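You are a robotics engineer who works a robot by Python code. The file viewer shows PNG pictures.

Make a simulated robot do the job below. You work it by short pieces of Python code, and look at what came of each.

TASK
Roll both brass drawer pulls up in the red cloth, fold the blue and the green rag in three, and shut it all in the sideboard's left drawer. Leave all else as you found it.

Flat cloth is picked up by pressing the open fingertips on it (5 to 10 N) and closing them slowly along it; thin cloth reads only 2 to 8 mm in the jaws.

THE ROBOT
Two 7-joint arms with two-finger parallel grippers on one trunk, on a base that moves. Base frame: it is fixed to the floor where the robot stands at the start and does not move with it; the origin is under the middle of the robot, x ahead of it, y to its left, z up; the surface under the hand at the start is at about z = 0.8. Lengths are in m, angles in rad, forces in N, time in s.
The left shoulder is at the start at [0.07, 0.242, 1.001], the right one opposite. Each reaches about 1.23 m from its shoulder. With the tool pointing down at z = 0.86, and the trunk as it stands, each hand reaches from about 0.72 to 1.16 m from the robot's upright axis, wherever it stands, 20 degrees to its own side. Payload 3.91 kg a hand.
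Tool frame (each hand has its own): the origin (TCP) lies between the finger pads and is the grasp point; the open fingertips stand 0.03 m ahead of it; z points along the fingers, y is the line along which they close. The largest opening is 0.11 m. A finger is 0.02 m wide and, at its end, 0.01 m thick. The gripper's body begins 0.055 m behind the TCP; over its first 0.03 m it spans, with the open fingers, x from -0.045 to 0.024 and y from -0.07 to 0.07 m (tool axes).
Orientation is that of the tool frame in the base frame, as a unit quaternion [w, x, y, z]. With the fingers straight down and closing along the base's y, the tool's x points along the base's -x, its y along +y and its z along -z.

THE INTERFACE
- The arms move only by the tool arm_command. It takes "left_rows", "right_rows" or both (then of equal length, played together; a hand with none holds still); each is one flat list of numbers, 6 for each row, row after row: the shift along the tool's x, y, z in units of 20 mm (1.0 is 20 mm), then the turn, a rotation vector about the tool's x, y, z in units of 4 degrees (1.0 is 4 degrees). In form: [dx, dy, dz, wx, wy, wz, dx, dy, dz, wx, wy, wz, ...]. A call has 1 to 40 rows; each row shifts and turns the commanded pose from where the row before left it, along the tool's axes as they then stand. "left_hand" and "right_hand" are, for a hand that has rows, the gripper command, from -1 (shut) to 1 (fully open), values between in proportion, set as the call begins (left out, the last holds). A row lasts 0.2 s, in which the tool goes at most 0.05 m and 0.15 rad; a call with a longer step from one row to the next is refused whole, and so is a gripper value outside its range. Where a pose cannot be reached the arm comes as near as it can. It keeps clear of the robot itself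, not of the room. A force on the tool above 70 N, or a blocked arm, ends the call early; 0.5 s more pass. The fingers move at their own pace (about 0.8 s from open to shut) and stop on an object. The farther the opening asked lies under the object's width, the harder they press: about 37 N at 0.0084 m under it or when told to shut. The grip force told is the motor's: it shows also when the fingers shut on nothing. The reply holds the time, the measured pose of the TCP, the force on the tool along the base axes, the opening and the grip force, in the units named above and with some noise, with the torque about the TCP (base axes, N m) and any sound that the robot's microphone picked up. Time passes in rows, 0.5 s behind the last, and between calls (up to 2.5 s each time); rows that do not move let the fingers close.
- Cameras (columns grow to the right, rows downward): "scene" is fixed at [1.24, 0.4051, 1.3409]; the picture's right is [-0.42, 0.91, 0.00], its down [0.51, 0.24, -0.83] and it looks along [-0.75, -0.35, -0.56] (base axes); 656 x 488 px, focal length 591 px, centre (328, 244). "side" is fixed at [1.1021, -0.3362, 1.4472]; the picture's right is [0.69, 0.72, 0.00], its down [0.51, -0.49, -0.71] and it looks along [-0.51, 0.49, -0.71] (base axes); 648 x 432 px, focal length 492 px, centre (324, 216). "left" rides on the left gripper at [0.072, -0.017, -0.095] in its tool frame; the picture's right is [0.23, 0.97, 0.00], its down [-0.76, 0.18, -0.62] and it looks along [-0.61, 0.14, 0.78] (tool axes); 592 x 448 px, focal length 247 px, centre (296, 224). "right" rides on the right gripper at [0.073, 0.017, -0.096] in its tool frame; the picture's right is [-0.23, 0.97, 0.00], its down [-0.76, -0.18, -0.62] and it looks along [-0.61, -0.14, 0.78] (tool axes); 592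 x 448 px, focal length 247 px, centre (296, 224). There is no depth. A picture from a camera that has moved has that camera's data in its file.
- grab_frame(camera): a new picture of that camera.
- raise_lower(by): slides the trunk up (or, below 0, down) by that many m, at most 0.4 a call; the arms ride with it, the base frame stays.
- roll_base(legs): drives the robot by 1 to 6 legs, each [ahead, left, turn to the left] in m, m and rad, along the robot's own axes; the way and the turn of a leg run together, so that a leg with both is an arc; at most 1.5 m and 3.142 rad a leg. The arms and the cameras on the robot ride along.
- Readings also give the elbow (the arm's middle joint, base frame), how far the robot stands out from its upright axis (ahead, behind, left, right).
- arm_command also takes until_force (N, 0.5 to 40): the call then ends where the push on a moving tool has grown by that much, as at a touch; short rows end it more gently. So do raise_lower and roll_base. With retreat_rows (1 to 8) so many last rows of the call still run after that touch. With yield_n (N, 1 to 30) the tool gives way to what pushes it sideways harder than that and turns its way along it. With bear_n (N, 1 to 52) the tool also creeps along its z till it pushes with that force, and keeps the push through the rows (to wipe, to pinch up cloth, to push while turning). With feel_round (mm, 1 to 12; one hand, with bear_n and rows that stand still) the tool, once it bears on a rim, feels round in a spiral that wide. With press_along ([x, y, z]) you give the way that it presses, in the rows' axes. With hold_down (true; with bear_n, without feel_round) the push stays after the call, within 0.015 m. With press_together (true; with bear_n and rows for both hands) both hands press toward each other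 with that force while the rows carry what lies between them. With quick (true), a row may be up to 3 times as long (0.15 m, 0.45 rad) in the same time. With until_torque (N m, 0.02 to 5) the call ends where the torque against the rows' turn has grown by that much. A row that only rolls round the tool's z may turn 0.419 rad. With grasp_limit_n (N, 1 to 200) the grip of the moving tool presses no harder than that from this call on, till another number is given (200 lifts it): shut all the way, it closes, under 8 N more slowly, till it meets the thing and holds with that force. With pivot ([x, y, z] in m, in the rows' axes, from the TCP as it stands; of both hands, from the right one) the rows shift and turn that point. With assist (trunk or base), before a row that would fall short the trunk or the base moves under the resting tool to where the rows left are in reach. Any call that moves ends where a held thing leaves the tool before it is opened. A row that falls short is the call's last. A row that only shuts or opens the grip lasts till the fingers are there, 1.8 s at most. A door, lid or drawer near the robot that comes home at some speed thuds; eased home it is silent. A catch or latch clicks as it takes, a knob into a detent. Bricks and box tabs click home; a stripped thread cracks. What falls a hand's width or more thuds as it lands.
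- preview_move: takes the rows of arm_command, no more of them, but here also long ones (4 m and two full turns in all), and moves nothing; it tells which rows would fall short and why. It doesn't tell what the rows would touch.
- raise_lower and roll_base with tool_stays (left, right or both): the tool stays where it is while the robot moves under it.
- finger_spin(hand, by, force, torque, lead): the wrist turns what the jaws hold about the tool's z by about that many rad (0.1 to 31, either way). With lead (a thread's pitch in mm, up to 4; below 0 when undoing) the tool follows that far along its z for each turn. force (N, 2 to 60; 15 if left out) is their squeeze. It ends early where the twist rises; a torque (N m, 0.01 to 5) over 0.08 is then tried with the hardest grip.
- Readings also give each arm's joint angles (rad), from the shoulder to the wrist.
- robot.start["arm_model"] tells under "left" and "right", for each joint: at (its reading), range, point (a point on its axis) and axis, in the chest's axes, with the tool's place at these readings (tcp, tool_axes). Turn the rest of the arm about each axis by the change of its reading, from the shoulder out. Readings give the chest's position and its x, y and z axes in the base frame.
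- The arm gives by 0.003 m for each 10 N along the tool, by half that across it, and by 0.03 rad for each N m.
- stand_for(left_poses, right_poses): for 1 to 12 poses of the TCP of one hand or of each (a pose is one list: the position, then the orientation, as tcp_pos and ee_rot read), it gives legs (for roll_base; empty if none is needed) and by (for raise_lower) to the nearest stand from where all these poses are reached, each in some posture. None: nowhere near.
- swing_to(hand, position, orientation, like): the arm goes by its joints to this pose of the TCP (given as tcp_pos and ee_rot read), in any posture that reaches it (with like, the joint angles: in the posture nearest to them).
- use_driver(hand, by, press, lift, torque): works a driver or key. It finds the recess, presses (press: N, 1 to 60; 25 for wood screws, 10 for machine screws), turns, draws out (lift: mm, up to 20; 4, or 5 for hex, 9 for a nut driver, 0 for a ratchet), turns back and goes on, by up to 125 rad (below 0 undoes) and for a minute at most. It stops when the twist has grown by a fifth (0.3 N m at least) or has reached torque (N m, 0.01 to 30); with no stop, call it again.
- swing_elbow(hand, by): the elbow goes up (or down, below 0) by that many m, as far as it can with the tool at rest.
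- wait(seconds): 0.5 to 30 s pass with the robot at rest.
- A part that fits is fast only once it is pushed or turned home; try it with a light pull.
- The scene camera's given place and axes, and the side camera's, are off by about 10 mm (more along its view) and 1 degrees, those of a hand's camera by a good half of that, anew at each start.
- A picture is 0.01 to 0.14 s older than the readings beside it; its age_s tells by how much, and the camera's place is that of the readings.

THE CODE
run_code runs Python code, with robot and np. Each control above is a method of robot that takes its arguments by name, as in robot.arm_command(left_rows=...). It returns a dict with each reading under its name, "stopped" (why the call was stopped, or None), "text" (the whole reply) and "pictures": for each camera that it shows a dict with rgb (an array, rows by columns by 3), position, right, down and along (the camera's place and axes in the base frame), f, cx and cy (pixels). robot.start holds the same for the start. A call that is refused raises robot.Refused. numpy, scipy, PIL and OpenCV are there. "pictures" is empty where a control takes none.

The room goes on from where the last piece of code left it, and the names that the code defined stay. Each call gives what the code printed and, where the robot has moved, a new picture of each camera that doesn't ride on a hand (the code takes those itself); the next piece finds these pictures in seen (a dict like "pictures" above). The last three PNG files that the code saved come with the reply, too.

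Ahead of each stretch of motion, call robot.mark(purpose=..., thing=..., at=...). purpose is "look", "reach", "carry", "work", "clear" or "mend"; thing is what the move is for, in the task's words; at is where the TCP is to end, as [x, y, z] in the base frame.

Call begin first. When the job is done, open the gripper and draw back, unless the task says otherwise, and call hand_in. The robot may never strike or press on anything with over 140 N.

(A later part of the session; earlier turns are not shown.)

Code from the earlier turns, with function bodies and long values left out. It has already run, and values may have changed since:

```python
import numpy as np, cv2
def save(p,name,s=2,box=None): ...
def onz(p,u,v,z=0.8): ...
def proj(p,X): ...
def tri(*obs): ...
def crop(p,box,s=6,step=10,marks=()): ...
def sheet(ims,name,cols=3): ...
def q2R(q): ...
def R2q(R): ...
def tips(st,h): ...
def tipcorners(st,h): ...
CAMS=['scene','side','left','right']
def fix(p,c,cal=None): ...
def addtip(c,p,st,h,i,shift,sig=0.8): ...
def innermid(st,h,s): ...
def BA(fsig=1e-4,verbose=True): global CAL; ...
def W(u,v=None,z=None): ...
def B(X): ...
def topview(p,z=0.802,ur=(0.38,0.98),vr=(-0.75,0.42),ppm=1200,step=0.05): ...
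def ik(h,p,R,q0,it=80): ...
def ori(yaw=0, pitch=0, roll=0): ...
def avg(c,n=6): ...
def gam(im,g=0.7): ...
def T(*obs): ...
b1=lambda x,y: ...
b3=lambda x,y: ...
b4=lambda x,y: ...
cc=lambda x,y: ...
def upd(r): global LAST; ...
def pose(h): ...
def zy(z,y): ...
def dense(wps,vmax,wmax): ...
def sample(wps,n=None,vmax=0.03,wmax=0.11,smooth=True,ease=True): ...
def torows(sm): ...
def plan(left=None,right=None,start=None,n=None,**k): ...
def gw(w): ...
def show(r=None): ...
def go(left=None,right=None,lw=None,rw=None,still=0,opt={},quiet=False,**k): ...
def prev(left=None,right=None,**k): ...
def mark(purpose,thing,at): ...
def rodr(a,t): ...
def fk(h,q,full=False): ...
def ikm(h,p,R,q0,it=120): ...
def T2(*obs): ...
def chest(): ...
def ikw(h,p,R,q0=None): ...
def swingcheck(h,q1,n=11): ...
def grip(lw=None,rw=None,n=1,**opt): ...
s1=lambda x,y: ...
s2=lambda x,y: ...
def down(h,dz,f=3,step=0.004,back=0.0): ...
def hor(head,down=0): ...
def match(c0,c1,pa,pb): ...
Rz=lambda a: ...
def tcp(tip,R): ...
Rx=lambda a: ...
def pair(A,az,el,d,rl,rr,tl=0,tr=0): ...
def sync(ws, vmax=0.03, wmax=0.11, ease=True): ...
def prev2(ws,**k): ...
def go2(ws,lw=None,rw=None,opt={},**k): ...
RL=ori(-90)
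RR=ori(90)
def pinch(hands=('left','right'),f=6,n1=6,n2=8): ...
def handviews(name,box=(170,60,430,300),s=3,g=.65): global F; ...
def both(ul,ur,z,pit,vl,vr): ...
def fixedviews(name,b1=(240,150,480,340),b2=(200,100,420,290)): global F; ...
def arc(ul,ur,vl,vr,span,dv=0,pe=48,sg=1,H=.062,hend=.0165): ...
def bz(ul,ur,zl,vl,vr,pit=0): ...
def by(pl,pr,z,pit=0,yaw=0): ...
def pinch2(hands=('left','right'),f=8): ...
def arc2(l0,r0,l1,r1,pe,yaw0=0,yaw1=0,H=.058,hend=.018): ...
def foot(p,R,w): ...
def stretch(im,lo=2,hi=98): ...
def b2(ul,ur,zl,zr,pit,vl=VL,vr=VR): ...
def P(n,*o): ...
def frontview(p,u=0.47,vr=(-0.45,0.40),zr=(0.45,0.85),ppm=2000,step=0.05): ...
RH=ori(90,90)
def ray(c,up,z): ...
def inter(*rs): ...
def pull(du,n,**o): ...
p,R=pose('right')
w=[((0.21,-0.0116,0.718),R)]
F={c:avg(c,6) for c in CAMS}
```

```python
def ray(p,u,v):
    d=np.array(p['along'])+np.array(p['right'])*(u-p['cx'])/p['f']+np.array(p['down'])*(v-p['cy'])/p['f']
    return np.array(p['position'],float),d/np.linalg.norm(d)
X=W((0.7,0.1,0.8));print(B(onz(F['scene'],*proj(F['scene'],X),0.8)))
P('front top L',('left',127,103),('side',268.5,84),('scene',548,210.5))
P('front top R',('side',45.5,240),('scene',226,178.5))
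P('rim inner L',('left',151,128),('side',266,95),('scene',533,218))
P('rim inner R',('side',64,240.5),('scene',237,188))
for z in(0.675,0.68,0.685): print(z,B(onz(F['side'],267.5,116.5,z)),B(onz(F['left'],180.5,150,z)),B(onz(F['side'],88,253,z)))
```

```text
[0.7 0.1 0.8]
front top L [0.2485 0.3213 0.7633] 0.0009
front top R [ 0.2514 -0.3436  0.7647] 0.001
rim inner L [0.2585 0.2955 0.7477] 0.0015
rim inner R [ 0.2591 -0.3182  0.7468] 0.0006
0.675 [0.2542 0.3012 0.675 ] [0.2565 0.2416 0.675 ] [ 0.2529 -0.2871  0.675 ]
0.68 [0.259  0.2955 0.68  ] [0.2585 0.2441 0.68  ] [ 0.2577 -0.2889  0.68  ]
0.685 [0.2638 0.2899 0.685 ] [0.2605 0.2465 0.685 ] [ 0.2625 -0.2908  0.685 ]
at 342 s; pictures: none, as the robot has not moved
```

```python
r=pull(-0.072,10,until_force=12)
F={c:avg(c,3) for c in CAMS}
sheet([topview(F['scene'],0.808,(0.43,0.60),(-0.2,0.18),4000,0.02),topview(F['side'],0.808,(0.43,0.60),(-0.2,0.18),4000,0.02)],'c2_075.png',1)
```

```text
left p [0.4059 0.323  0.9044] z [ 0. -0. -1.] y [ 1.   -0.02  0.  ] F [-0.3  0.4  0. ] w 0.0403 g 0.1 q [ 1.45  0.98 -1.72  1.74  1.45 -1.33 -0.79] elb [0.03 0.64 1.22]
right p [ 0.1375 -0.0122  0.7178] z [ 1.  0. -0.] y [-0.  0. -1.] F [12.3  2.5 -2.5] w 0.0711 g 36.6 q [ 0.74  0.47 -1.94  1.94 -0.96 -1.75  0.29] elb [ 0.01 -0.48  0.89]
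  > right joints allow a turn about the tool's z of: [2.967, -3.491]
at 346 s; pictures: scene, side, c2_075.png
```

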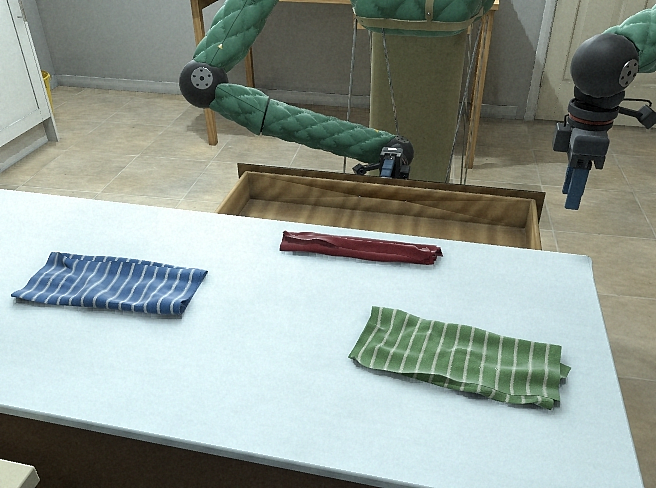

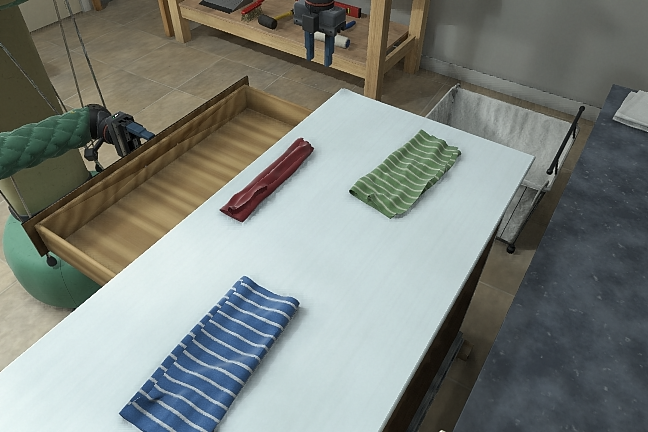

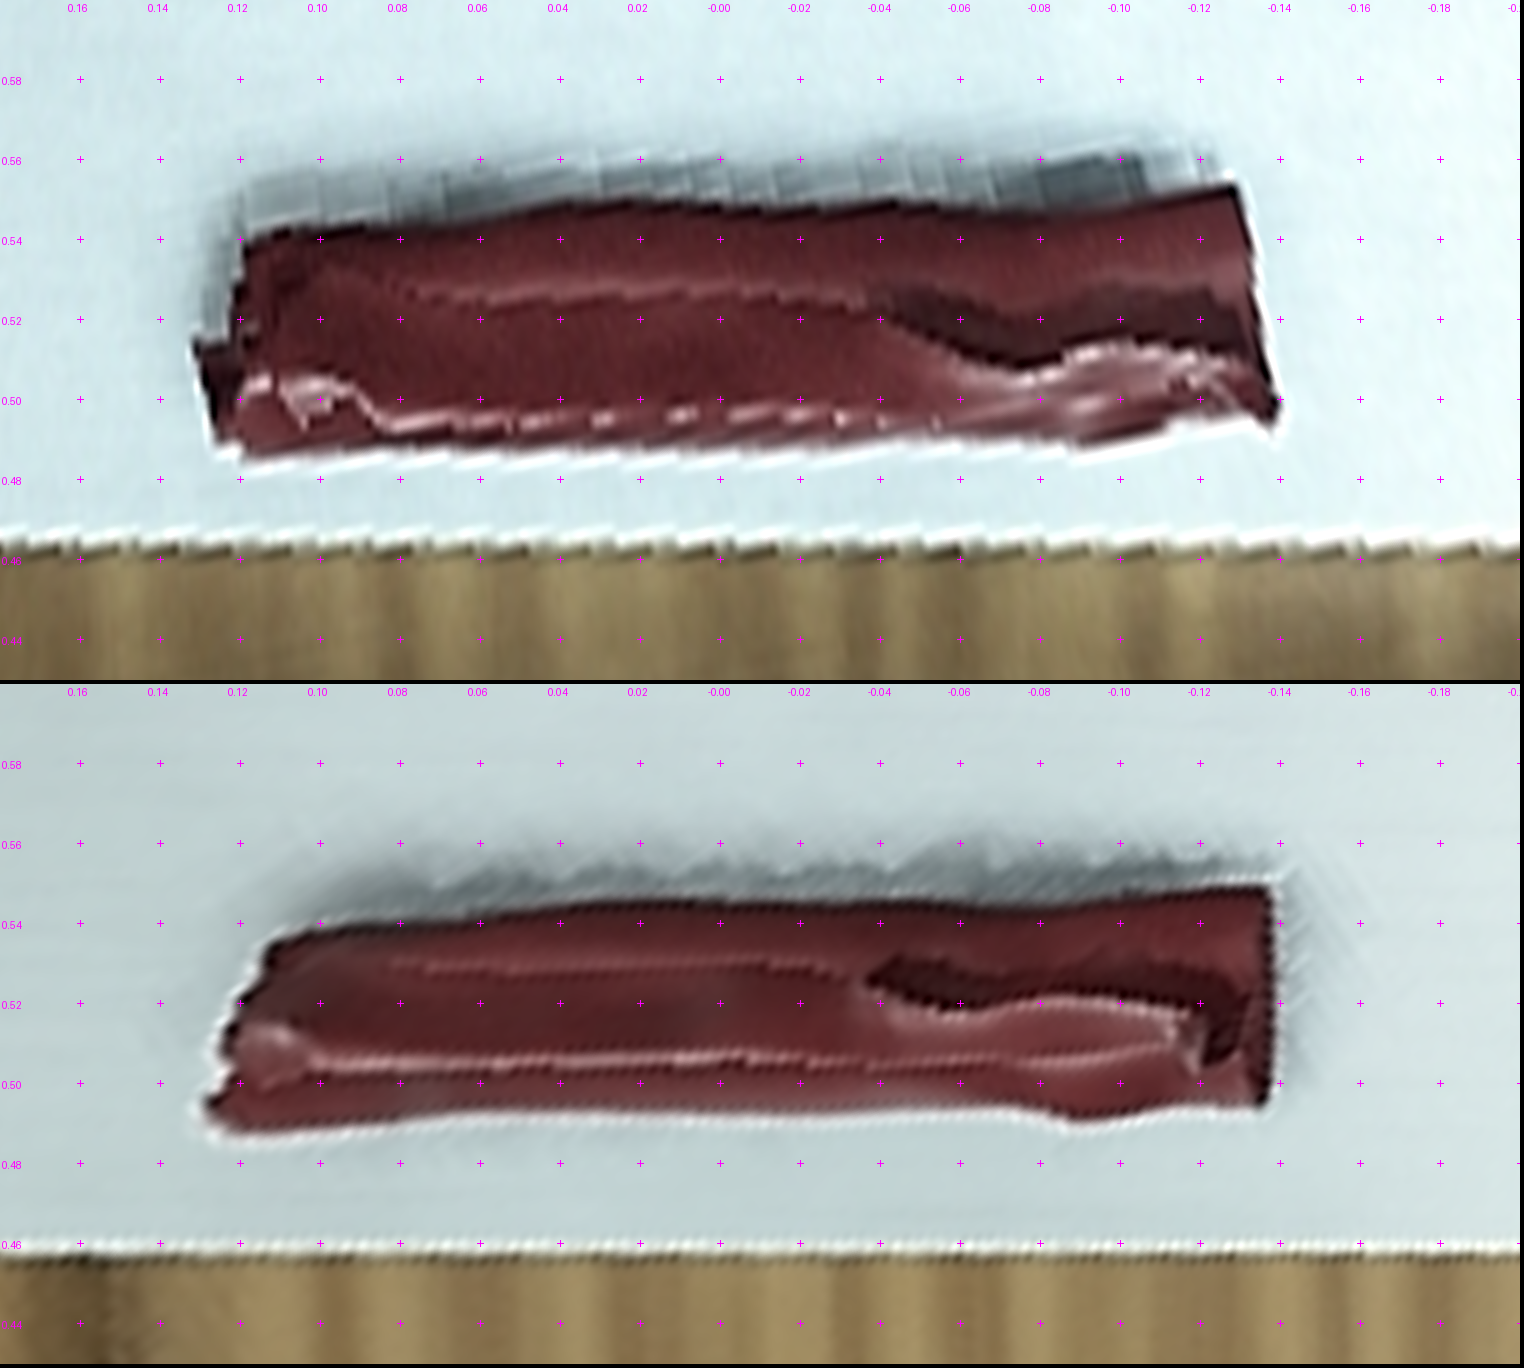

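```python
pl=pose('left')
Rr=Rz(1.5)@RR;Rl=Rz(1.5)@RL
ws=[(pl,((0.118,-0.013,0.722),RH)),
    (((0.42,0.30,0.905),pl[1]),((0.115,-0.03,0.835),ori(90,78))),
    (((0.46,0.21,0.905),Rl),((0.26,-0.07,0.905),ori(90,42))),
    (((0.505,0.115,0.895),Rl),((0.46,-0.103,0.90),Rz(1)@ori(90,8))),
    (((0.514,0.092,0.872),Rl),((0.520,-0.107,0.872),Rr))]
prev2(ws,vmax=.04,wmax=.13)
```

```text
17 rows; tip distance [0.199 0.45 ] every row is in reach
at 346 s; pictures: scene, side
```

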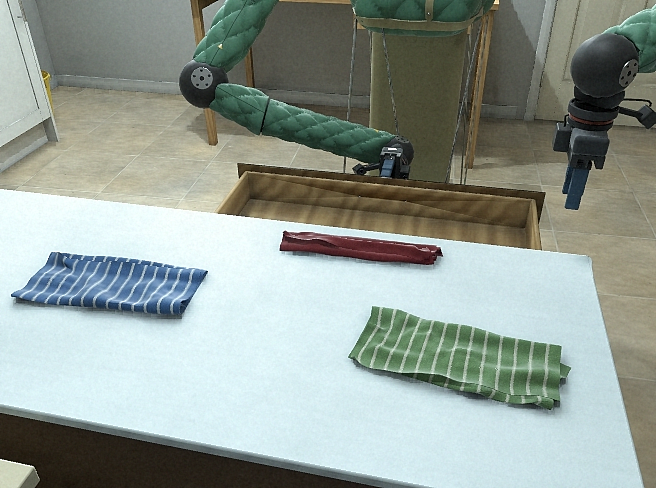

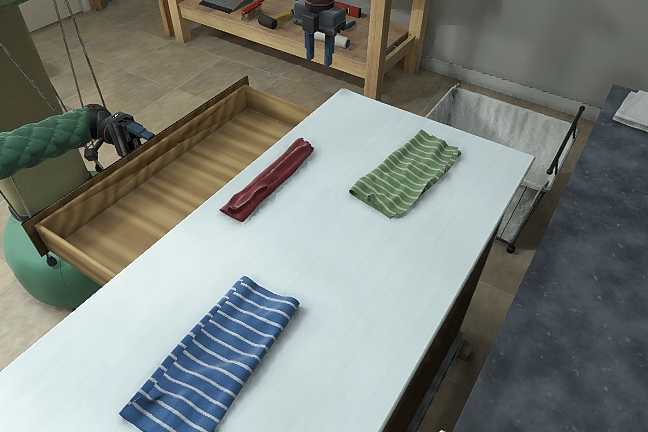

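```python
mark('clear',"sideboard's left drawer",(0.115,-0.03,0.835))
r=grip(None,0.085,n=1)
mark('reach','red cloth with the drawer pulls',(0.520,-0.107,0.832))
r=go2(ws[:1],vmax=.02,lw=0.059)
r=go2(ws[1:],vmax=.04,wmax=.13,rw=0.063)
F={c:avg(c,4) for c in CAMS}
sheet([gam(crop(F['left'],(220,110,400,290),5,20),.6),gam(crop(F['right'],(210,110,390,290),5,20),.6)],'c2_076.png',2)
```

```text
left p [0.4059 0.3227 0.9043] z [-0. -0. -1.] y [ 1.   -0.02 -0.  ] F [-0.   0.4  0. ] w 0.0403 g 0.1 q [ 1.44  0.97 -1.72  1.74  1.45 -1.33 -0.79] elb [0.03 0.64 1.22]
right p [ 0.1375 -0.0131  0.7172] z [ 1.  0. -0.] y [-0. -0. -1.] F [ 3.2  0.8 -2.2] w 0.0851 g 0.0 q [ 0.74  0.47 -1.94  1.93 -0.96 -1.74  0.29] elb [ 0.01 -0.48  0.89]
  > right joints allow a turn about the tool's z of: [2.967, -3.491]
rows 2
left p [0.4055 0.3231 0.9054] z [-0. -0. -1.] y [ 1.   -0.02 -0.  ] F [-0.2  0.7 -0.1] w 0.0595 g 0.1 q [ 1.44  0.98 -1.72  1.74  1.45 -1.33 -0.79] elb [0.03 0.64 1.22]
right p [ 0.1148 -0.0128  0.7237] z [ 1.   -0.   -0.01] y [-0.01  0.01 -1.  ] F [ 3.1  0.6 -1.9] w 0.0851 g 0.0 q [ 0.67  0.48 -1.88  1.96 -1.02 -1.74  0.24] elb [-0.02 -0.49  0.88]
  > left joints allow a turn about the tool's z of: [2.094, -3.84]
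  > right joints allow a turn about the tool's z of: [2.967, -3.491]
rows 17
left p [0.5141 0.0922 0.8711] z [ 0.  0. -1.] y [1.   0.02 0.  ] F [-0.   0.7  0. ] w 0.0595 g 0.1 q [ 1.41  0.53 -1.69  1.41  1.44 -1.34 -0.62] elb [0.18 0.46 1.18]
right p [ 0.5206 -0.1058  0.8725] z [ 0. -0. -1.] y [-1.   -0.03 -0.  ] F [ 0.4 -0.1 -0.1] w 0.063 g 0.0 q [ 1.12  0.41 -1.21  1.35  1.12 -1.63 -0.76] elb [ 0.15 -0.45  1.06]
  > left joints allow a turn about the tool's z of: [2.269, -3.665]
  > right joints allow a turn about the tool's z of: [4.538, -2.269]
at 353 s; pictures: scene, side, c2_076.png
```

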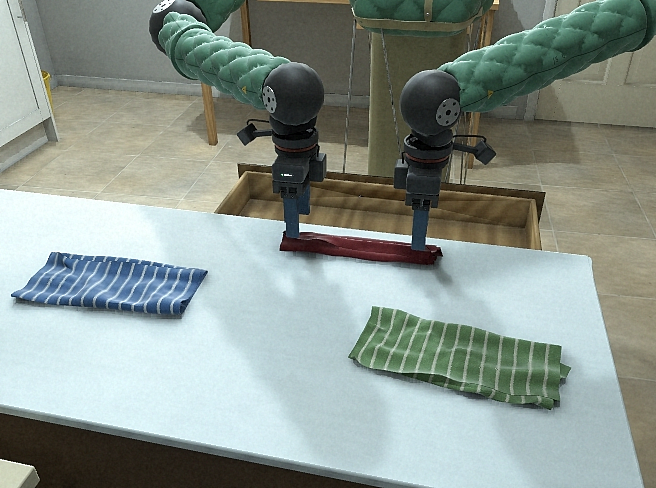

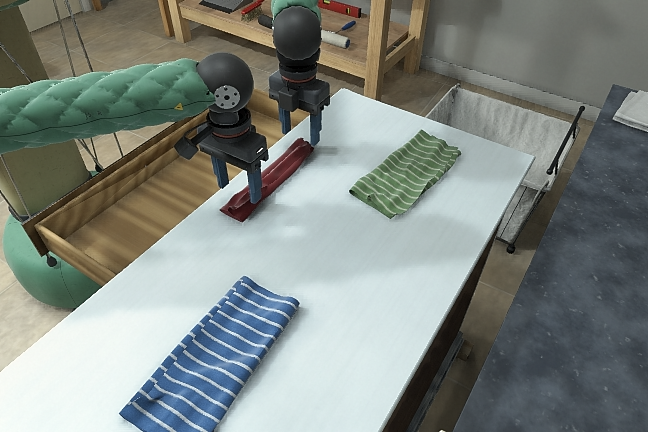

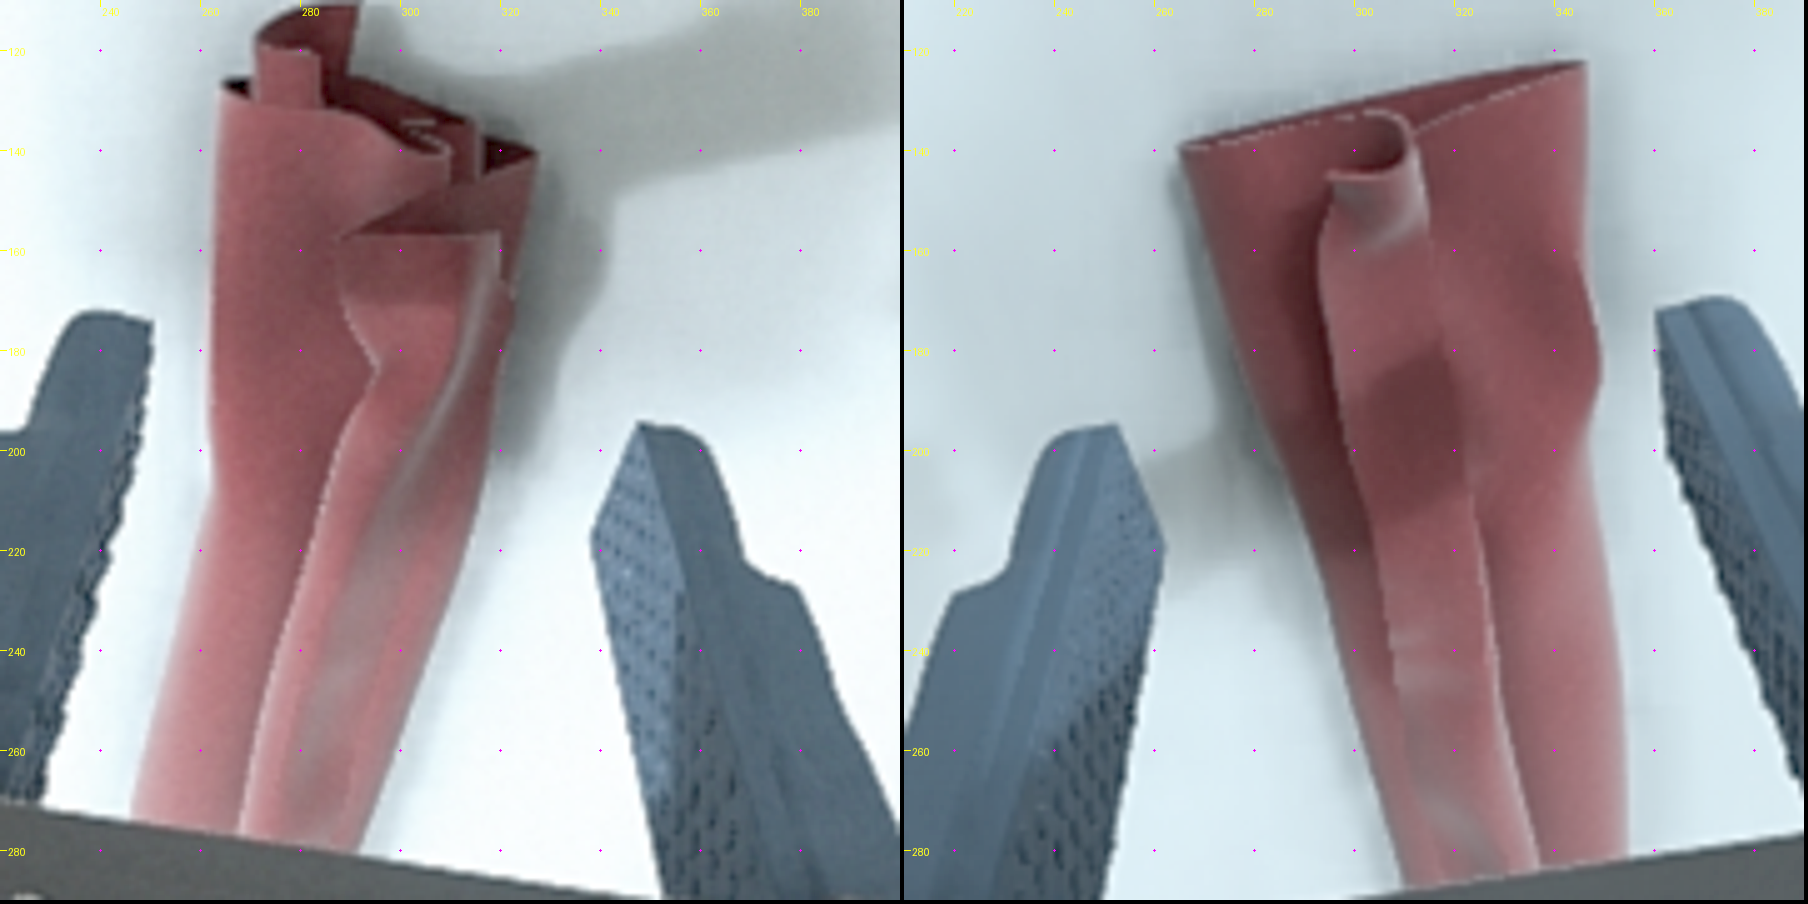

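```python
r=go2([(tcp((0.514,0.091,0.803),Rl),tcp((0.520,-0.106,0.803),Rr))],vmax=.014)
z=lambda n:{h+'_rows':[0.]*6*n for h in('left','right')}
r=upd(robot.arm_command(**z(3),bear_n=4))
r=upd(robot.arm_command(**z(7),left_hand=-1,right_hand=-1,bear_n=4,grasp_limit_n=25));show(r)
F={c:avg(c,2) for c in CAMS}
sheet([gam(crop(F['left'],(220,110,400,290),4,20),.6),gam(crop(F['right'],(210,110,390,290),4,20),.6)],'c2_077.png',2)
UD=0.245
ws=[(tcp((0.512,0.089,0.84),Rl),tcp((0.518,-0.104,0.84),Rr)),(tcp((0.42,0.089,0.85),RL),tcp((0.424,-0.104,0.85),RR)),(tcp((0.31,0.089,0.81),ori(-90,4)),tcp((0.31,-0.104,0.81),ori(90,4))),(tcp((0.258,0.089,0.745),ori(-90,2)),tcp((0.258,-0.104,0.745),ori(90,2))),both(UD,UD,0.70,0,0.089,-0.104)]
prev2(ws,vmax=.024)
```

```text
rows 4
left p [0.5142 0.0909 0.8323] z [ 0.  0. -1.] y [1.   0.03 0.  ] F [ 0.1  0.5 -0.1] w 0.0595 g 0.0 q [ 1.37  0.51 -1.71  1.38  1.43 -1.3  -0.63] elb [0.18 0.45 1.17]
right p [ 0.5202 -0.1053  0.8335] z [ 0. -0. -1.] y [-1.   -0.03 -0.  ] F [ 0.6  0.3 -0.1] w 0.063 g 0.1 q [ 1.09  0.4  -1.24  1.32  1.1  -1.58 -0.78] elb [ 0.14 -0.45  1.04]
  > left joints allow a turn about the tool's z of: [2.269, -3.665]
  > right joints allow a turn about the tool's z of: [4.538, -2.269]
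left p [0.5146 0.0907 0.8294] z [-0. -0. -1.] y [ 1.    0.03 -0.  ] F [-1.9 -0.1  5.3] w 0.0056 g 24.8 q [ 1.37  0.51 -1.7   1.36  1.43 -1.3  -0.63] elb [0.18 0.45 1.16]
right p [ 0.5198 -0.1051  0.8302] z [-0.  0. -1.] y [-1.   -0.03  0.  ] F [-0.2  2.1  1.5] w 0.0042 g 23.5 q [ 1.09  0.4  -1.23  1.31  1.1  -1.57 -0.78] elb [ 0.14 -0.45  1.04]
  > left joints allow a turn about the tool's z of: [2.269, -3.665]
  > right joints allow a turn about the tool's z of: [4.538, -2.269]
19 rows; tip distance [0.193 0.196] every row is in reach
at 359 s; pictures: scene, side, c2_077.png
```

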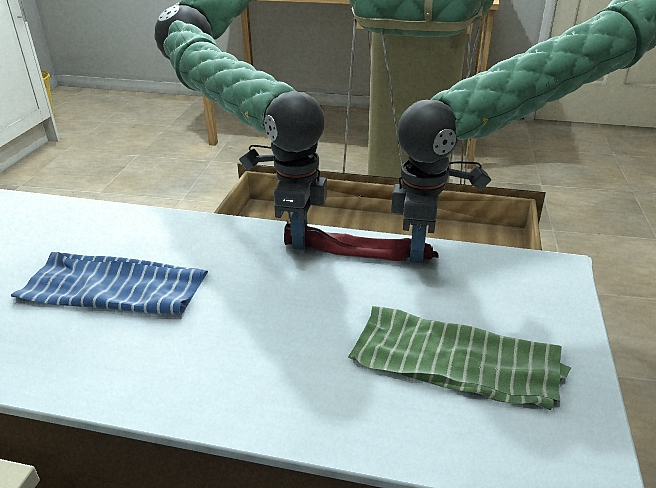

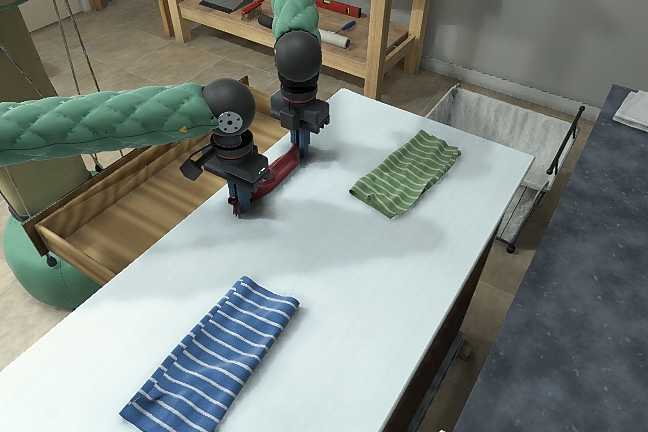

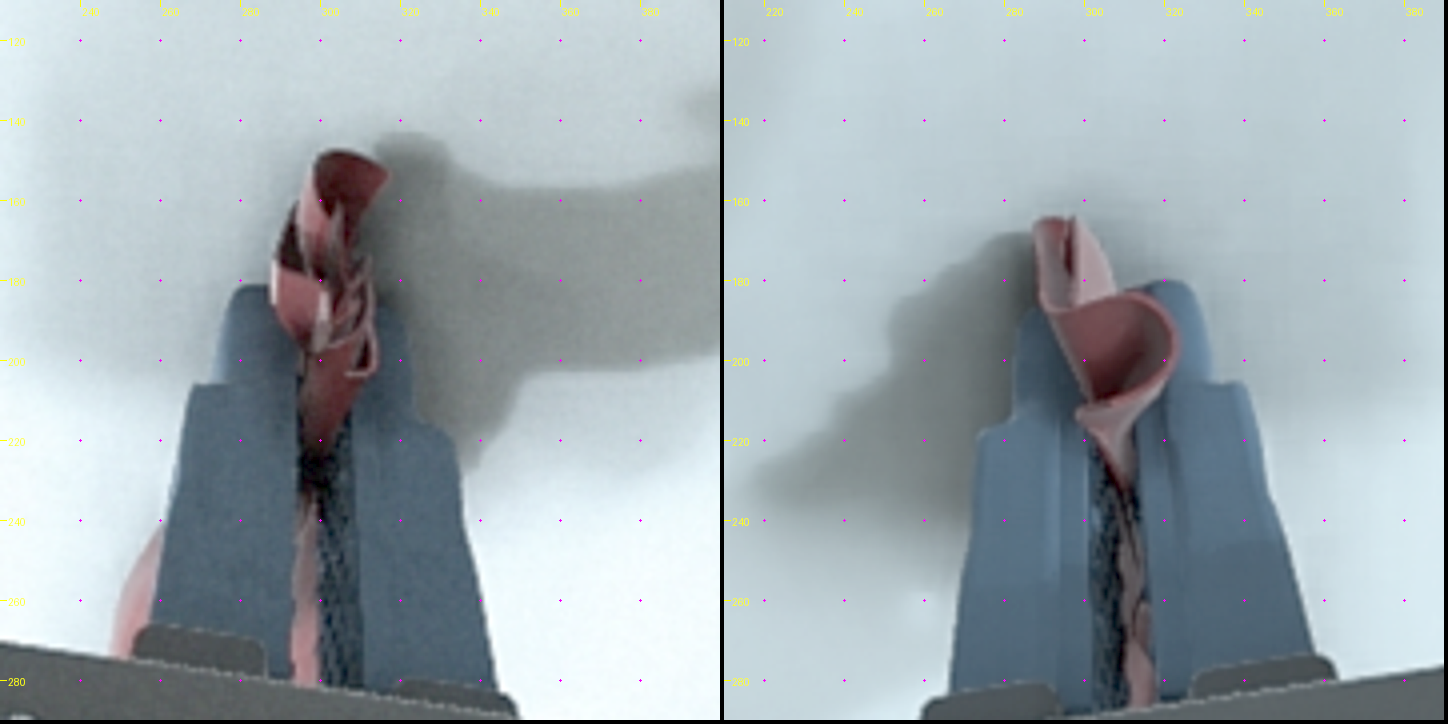

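```python
UD=0.256
mark('carry','red cloth with the drawer pulls',(UD,0.089,0.712))
ws=[(tcp((0.512,0.090,0.835),Rl),tcp((0.518,-0.105,0.835),Rr)),(tcp((0.42,0.090,0.848),RL),tcp((0.424,-0.105,0.848),RR)),both(0.315,0.315,0.81,0,0.090,-0.105),both(0.267,0.267,0.75,0,0.090,-0.105),both(UD,UD,0.703,0,0.090,-0.105)]
r=go2(ws,vmax=.02)
F={c:avg(c,2) for c in CAMS}
sheet([gam(crop(F['left'],(170,60,430,290),3,20),.6),gam(crop(F['right'],(170,60,430,290),3,20),.6),gam(crop(F['side'],(60,60,300,260),3.2,20),.6),gam(crop(F['scene'],(250,100,490,260),3.2,20),.6)],'c2_078.png',2)
```

```text
rows 21
left p [0.2558 0.0908 0.7311] z [ 0.  0. -1.] y [1. 0. 0.] F [-0.2 -1.9 -0.5] w 0.0056 g 24.7 q [ 1.23  0.7  -1.83  1.91  1.13 -1.22 -0.22] elb [0.11 0.53 1.11]
right p [ 0.2563 -0.1049  0.7311] z [ 0. -0. -1.] y [-1.  0. -0.] F [ 0.6  2.1 -0.9] w 0.0042 g 22.9 q [ 0.82  0.62 -1.32  1.88  0.92 -1.55 -0.4 ] elb [ 0.02 -0.55  0.96]
  > left joints allow a turn about the tool's z of: [2.967, -4.189]
  > right joints allow a turn about the tool's z of: [4.363, -2.793]
at 364 s; pictures: scene, side, c2_078.png
```

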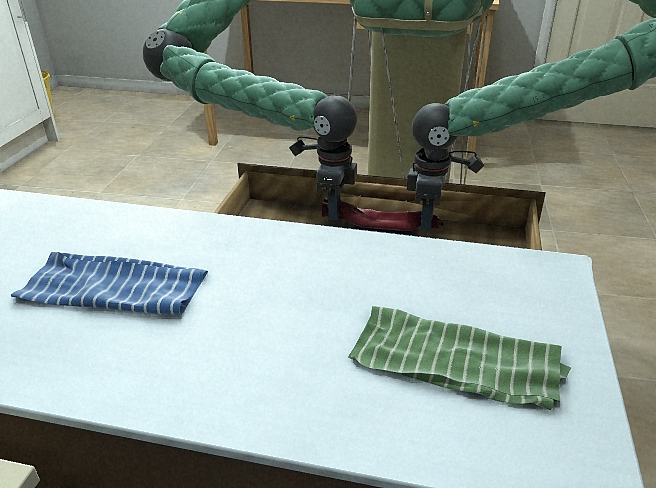

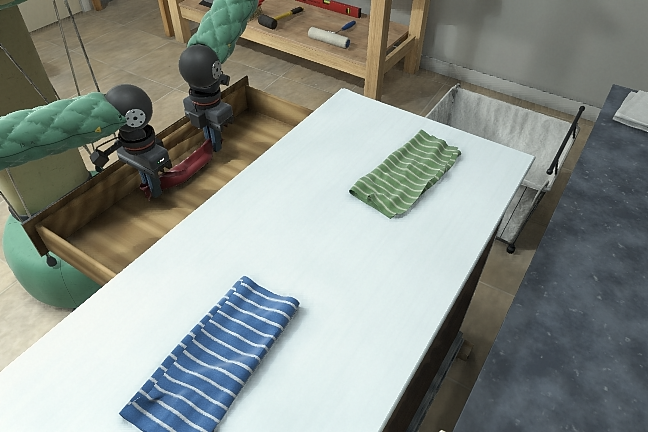

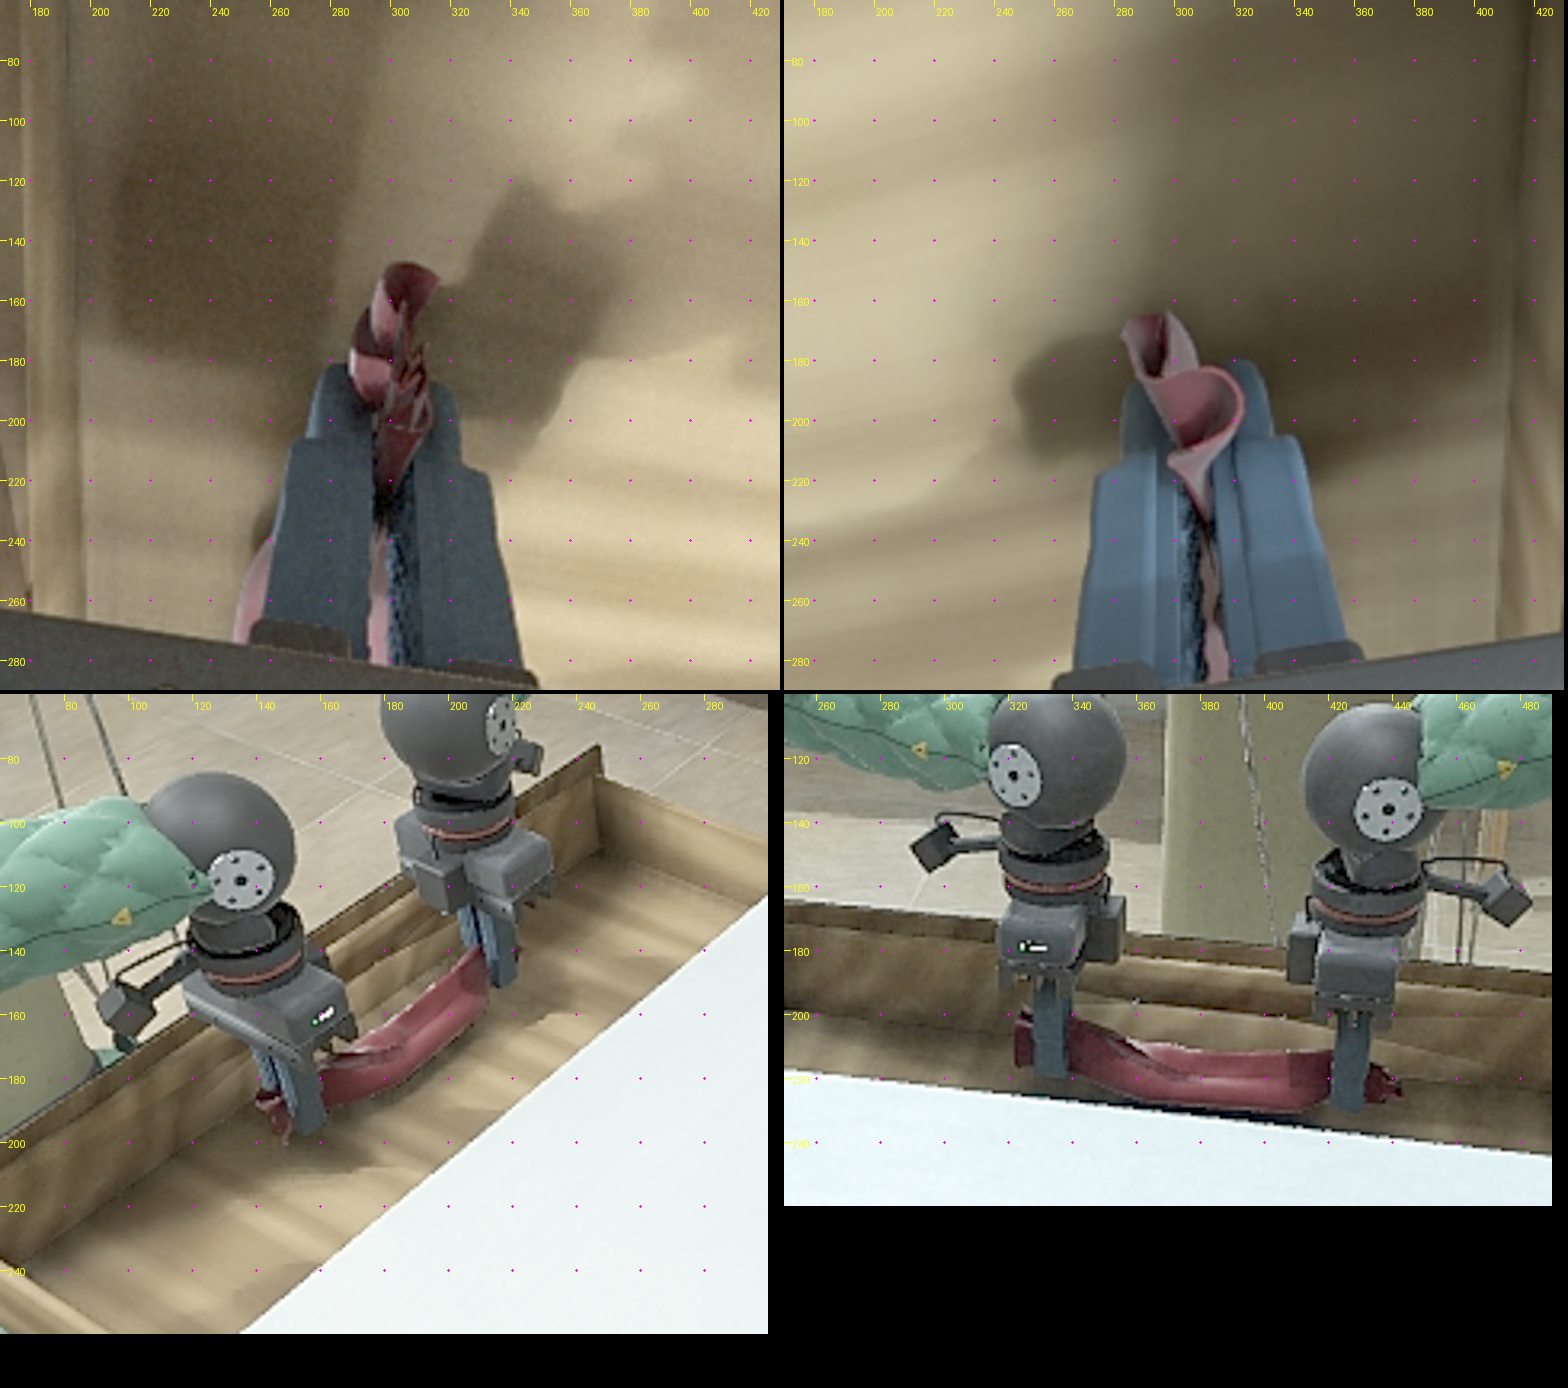

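```python
def down2(dz,f=3,step=0.004):
    n=int(np.ceil(dz/step));a={}
    for h in('left','right'):
        p,R=pose(h);d=R.T@np.array([0,0,-dz/n])/0.02;a[h+'_rows']=[float(x) for x in (list(d)+[0,0,0])*n]
    r=upd(robot.arm_command(**a,until_force=f));show(r);return r
r=down2(0.024,4,0.003)
F={c:avg(c,2) for c in CAMS}
sheet([gam(crop(F['left'],(200,110,400,290),3.5,20),.6),gam(crop(F['right'],(200,110,400,290),3.5,20),.6),gam(crop(F['side'],(100,110,260,230),4.5,20),.6)],'c2_079.png',2)
```

```text
STOPPED stopped in row 8 (right hand): the force on the tool changed by as much as was asked; the commanded pose now lies on the row's line, as far along as the tool got
left p [0.2556 0.0903 0.7134] z [ 0.  0. -1.] y [1. 0. 0.] F [-0.6 -0.7  0.5] w 0.0056 g 23.9 q [ 1.21  0.69 -1.84  1.88  1.11 -1.21 -0.23] elb [0.11 0.53 1.1 ]
right p [ 0.2563 -0.1048  0.7131] z [ 0. -0. -1.] y [-1.  0. -0.] F [0.  0.9 1.4] w 0.0042 g 23.1 q [ 0.8   0.61 -1.33  1.85  0.91 -1.52 -0.41] elb [ 0.02 -0.55  0.95]
  > left joints allow a turn about the tool's z of: [2.967, -4.363]
  > right joints allow a turn about the tool's z of: [4.363, -2.793]
  > stopped in row 8 (right hand): the force on the tool changed by as much as was asked; the commanded pose now lies on the row's line, as far along as the tool got
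at 366 s; pictures: scene, side, c2_079.png
```

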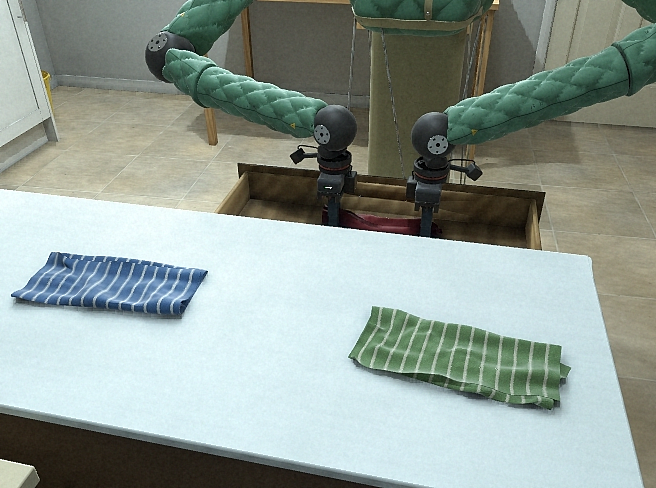

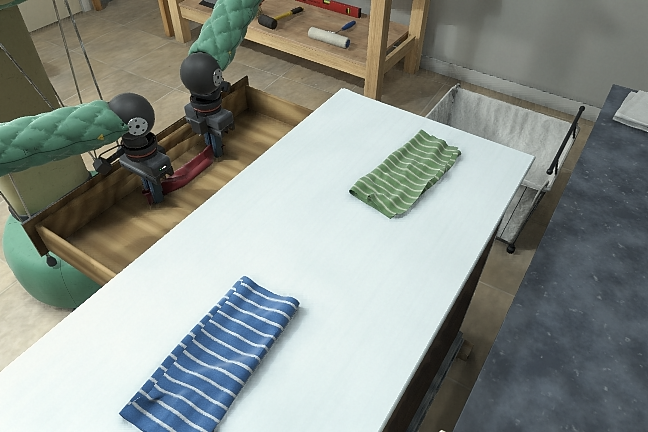

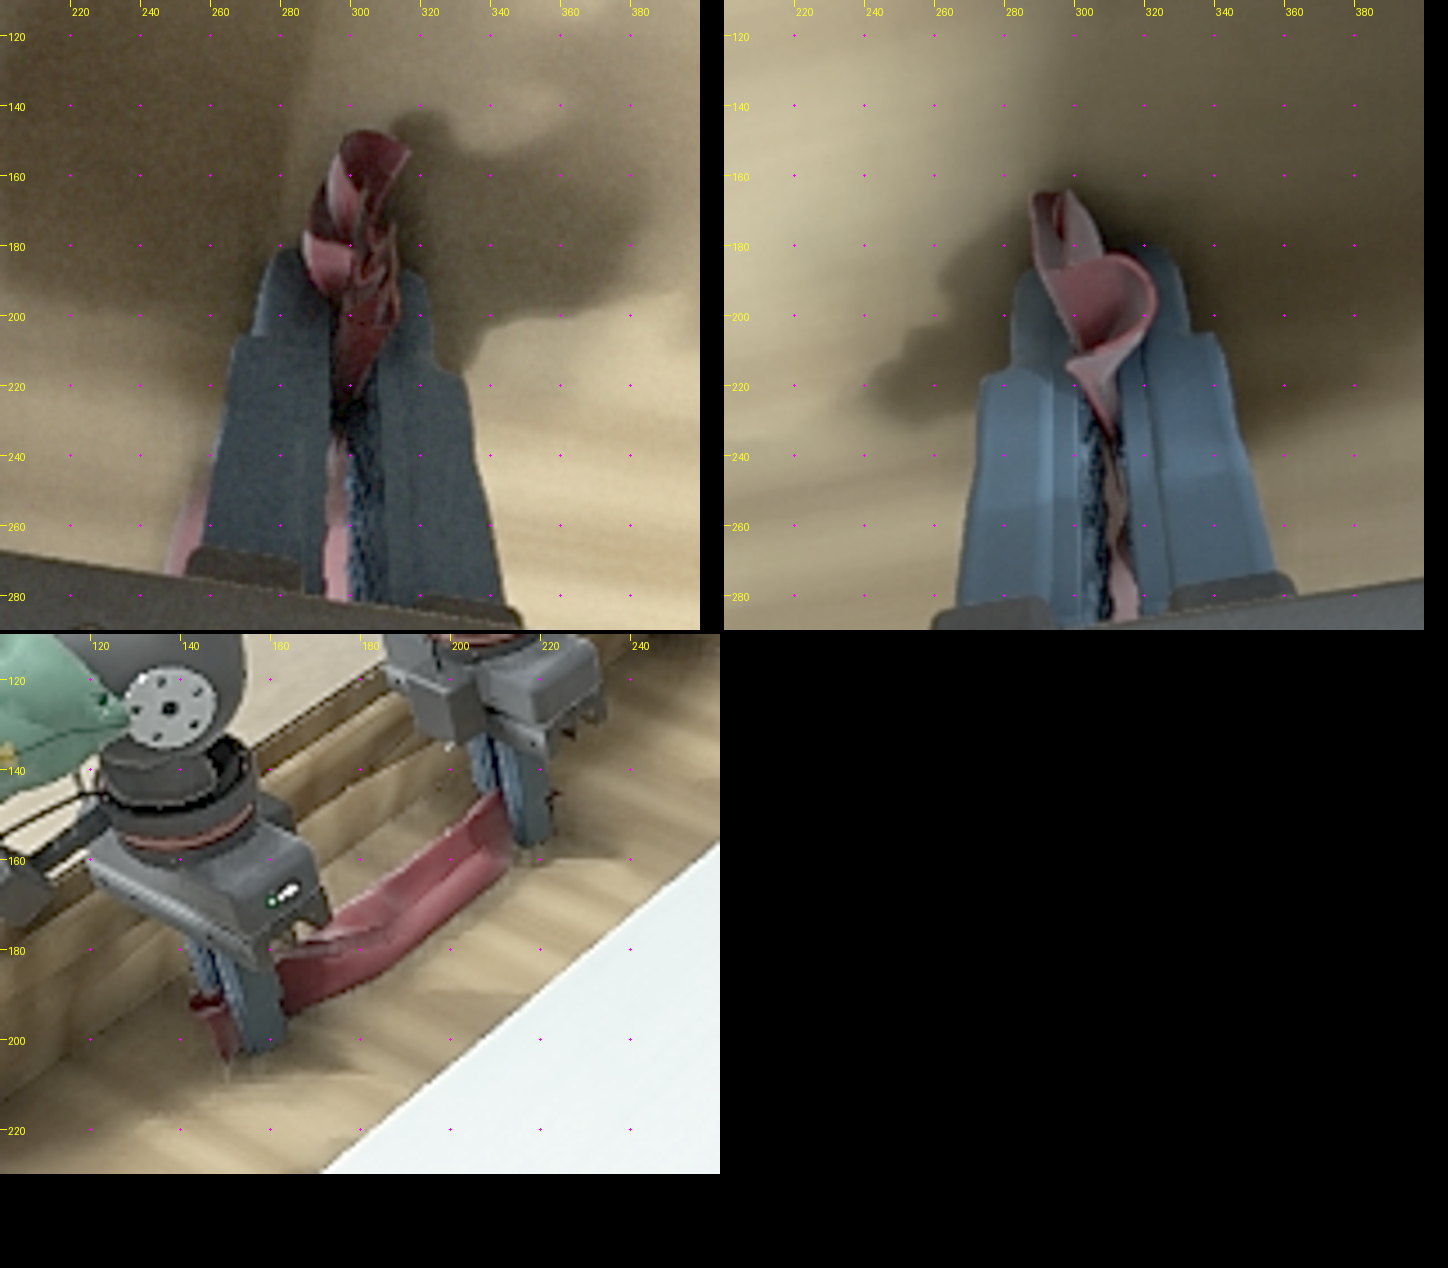

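```python
mark('clear','red cloth with the drawer pulls',(UD,0.09,0.77))
r=grip(0.056,0.056,n=2,grasp_limit_n=200)
r=go2([both(UD,UD,0.74,0,0.0905,-0.105)],vmax=.02)
F={c:avg(c,3) for c in CAMS}
sheet([gam(crop(F['left'],(200,90,400,290),3.5,20),.6),gam(crop(F['right'],(200,90,400,290),3.5,20),.6),gam(crop(F['side'],(120,120,260,230),5,20),.6),gam(crop(F['scene'],(300,170,460,250),4.4,20),.6)],'c2_080.png',2)
```

```text
left p [0.2555 0.0907 0.7137] z [-0.  0. -1.] y [ 1.   -0.01 -0.  ] F [-0.2  0.5  0.2] w 0.056 g 0.2 q [ 1.21  0.69 -1.84  1.88  1.11 -1.21 -0.24] elb [0.11 0.53 1.1 ]
right p [ 0.2566 -0.1055  0.7132] z [ 0. -0. -1.] y [-1.  0. -0.] F [1.6 0.8 0.9] w 0.056 g 0.1 q [ 0.8   0.61 -1.32  1.85  0.91 -1.52 -0.41] elb [ 0.02 -0.55  0.96]
  > left joints allow a turn about the tool's z of: [2.967, -4.363]
  > right joints allow a turn about the tool's z of: [4.363, -2.793]
rows 4
left p [0.2571 0.0911 0.7704] z [-0.  0. -1.] y [ 1.  0. -0.] F [-0.5  0.7  0.3] w 0.056 g 0.0 q [ 1.26  0.72 -1.8   1.95  1.17 -1.27 -0.23] elb [0.11 0.54 1.13]
right p [ 0.2557 -0.1056  0.7705] z [ 0. -0. -1.] y [-1.  0. -0.] F [ 0.1 -0.2 -0.2] w 0.056 g 0.0 q [ 0.84  0.63 -1.29  1.92  0.96 -1.6  -0.38] elb [ 0.03 -0.56  0.97]
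  > left joints allow a turn about the tool's z of: [2.793, -3.84]
  > right joints allow a turn about the tool's z of: [3.84, -2.793]
at 369 s; pictures: scene, side, c2_080.png
```

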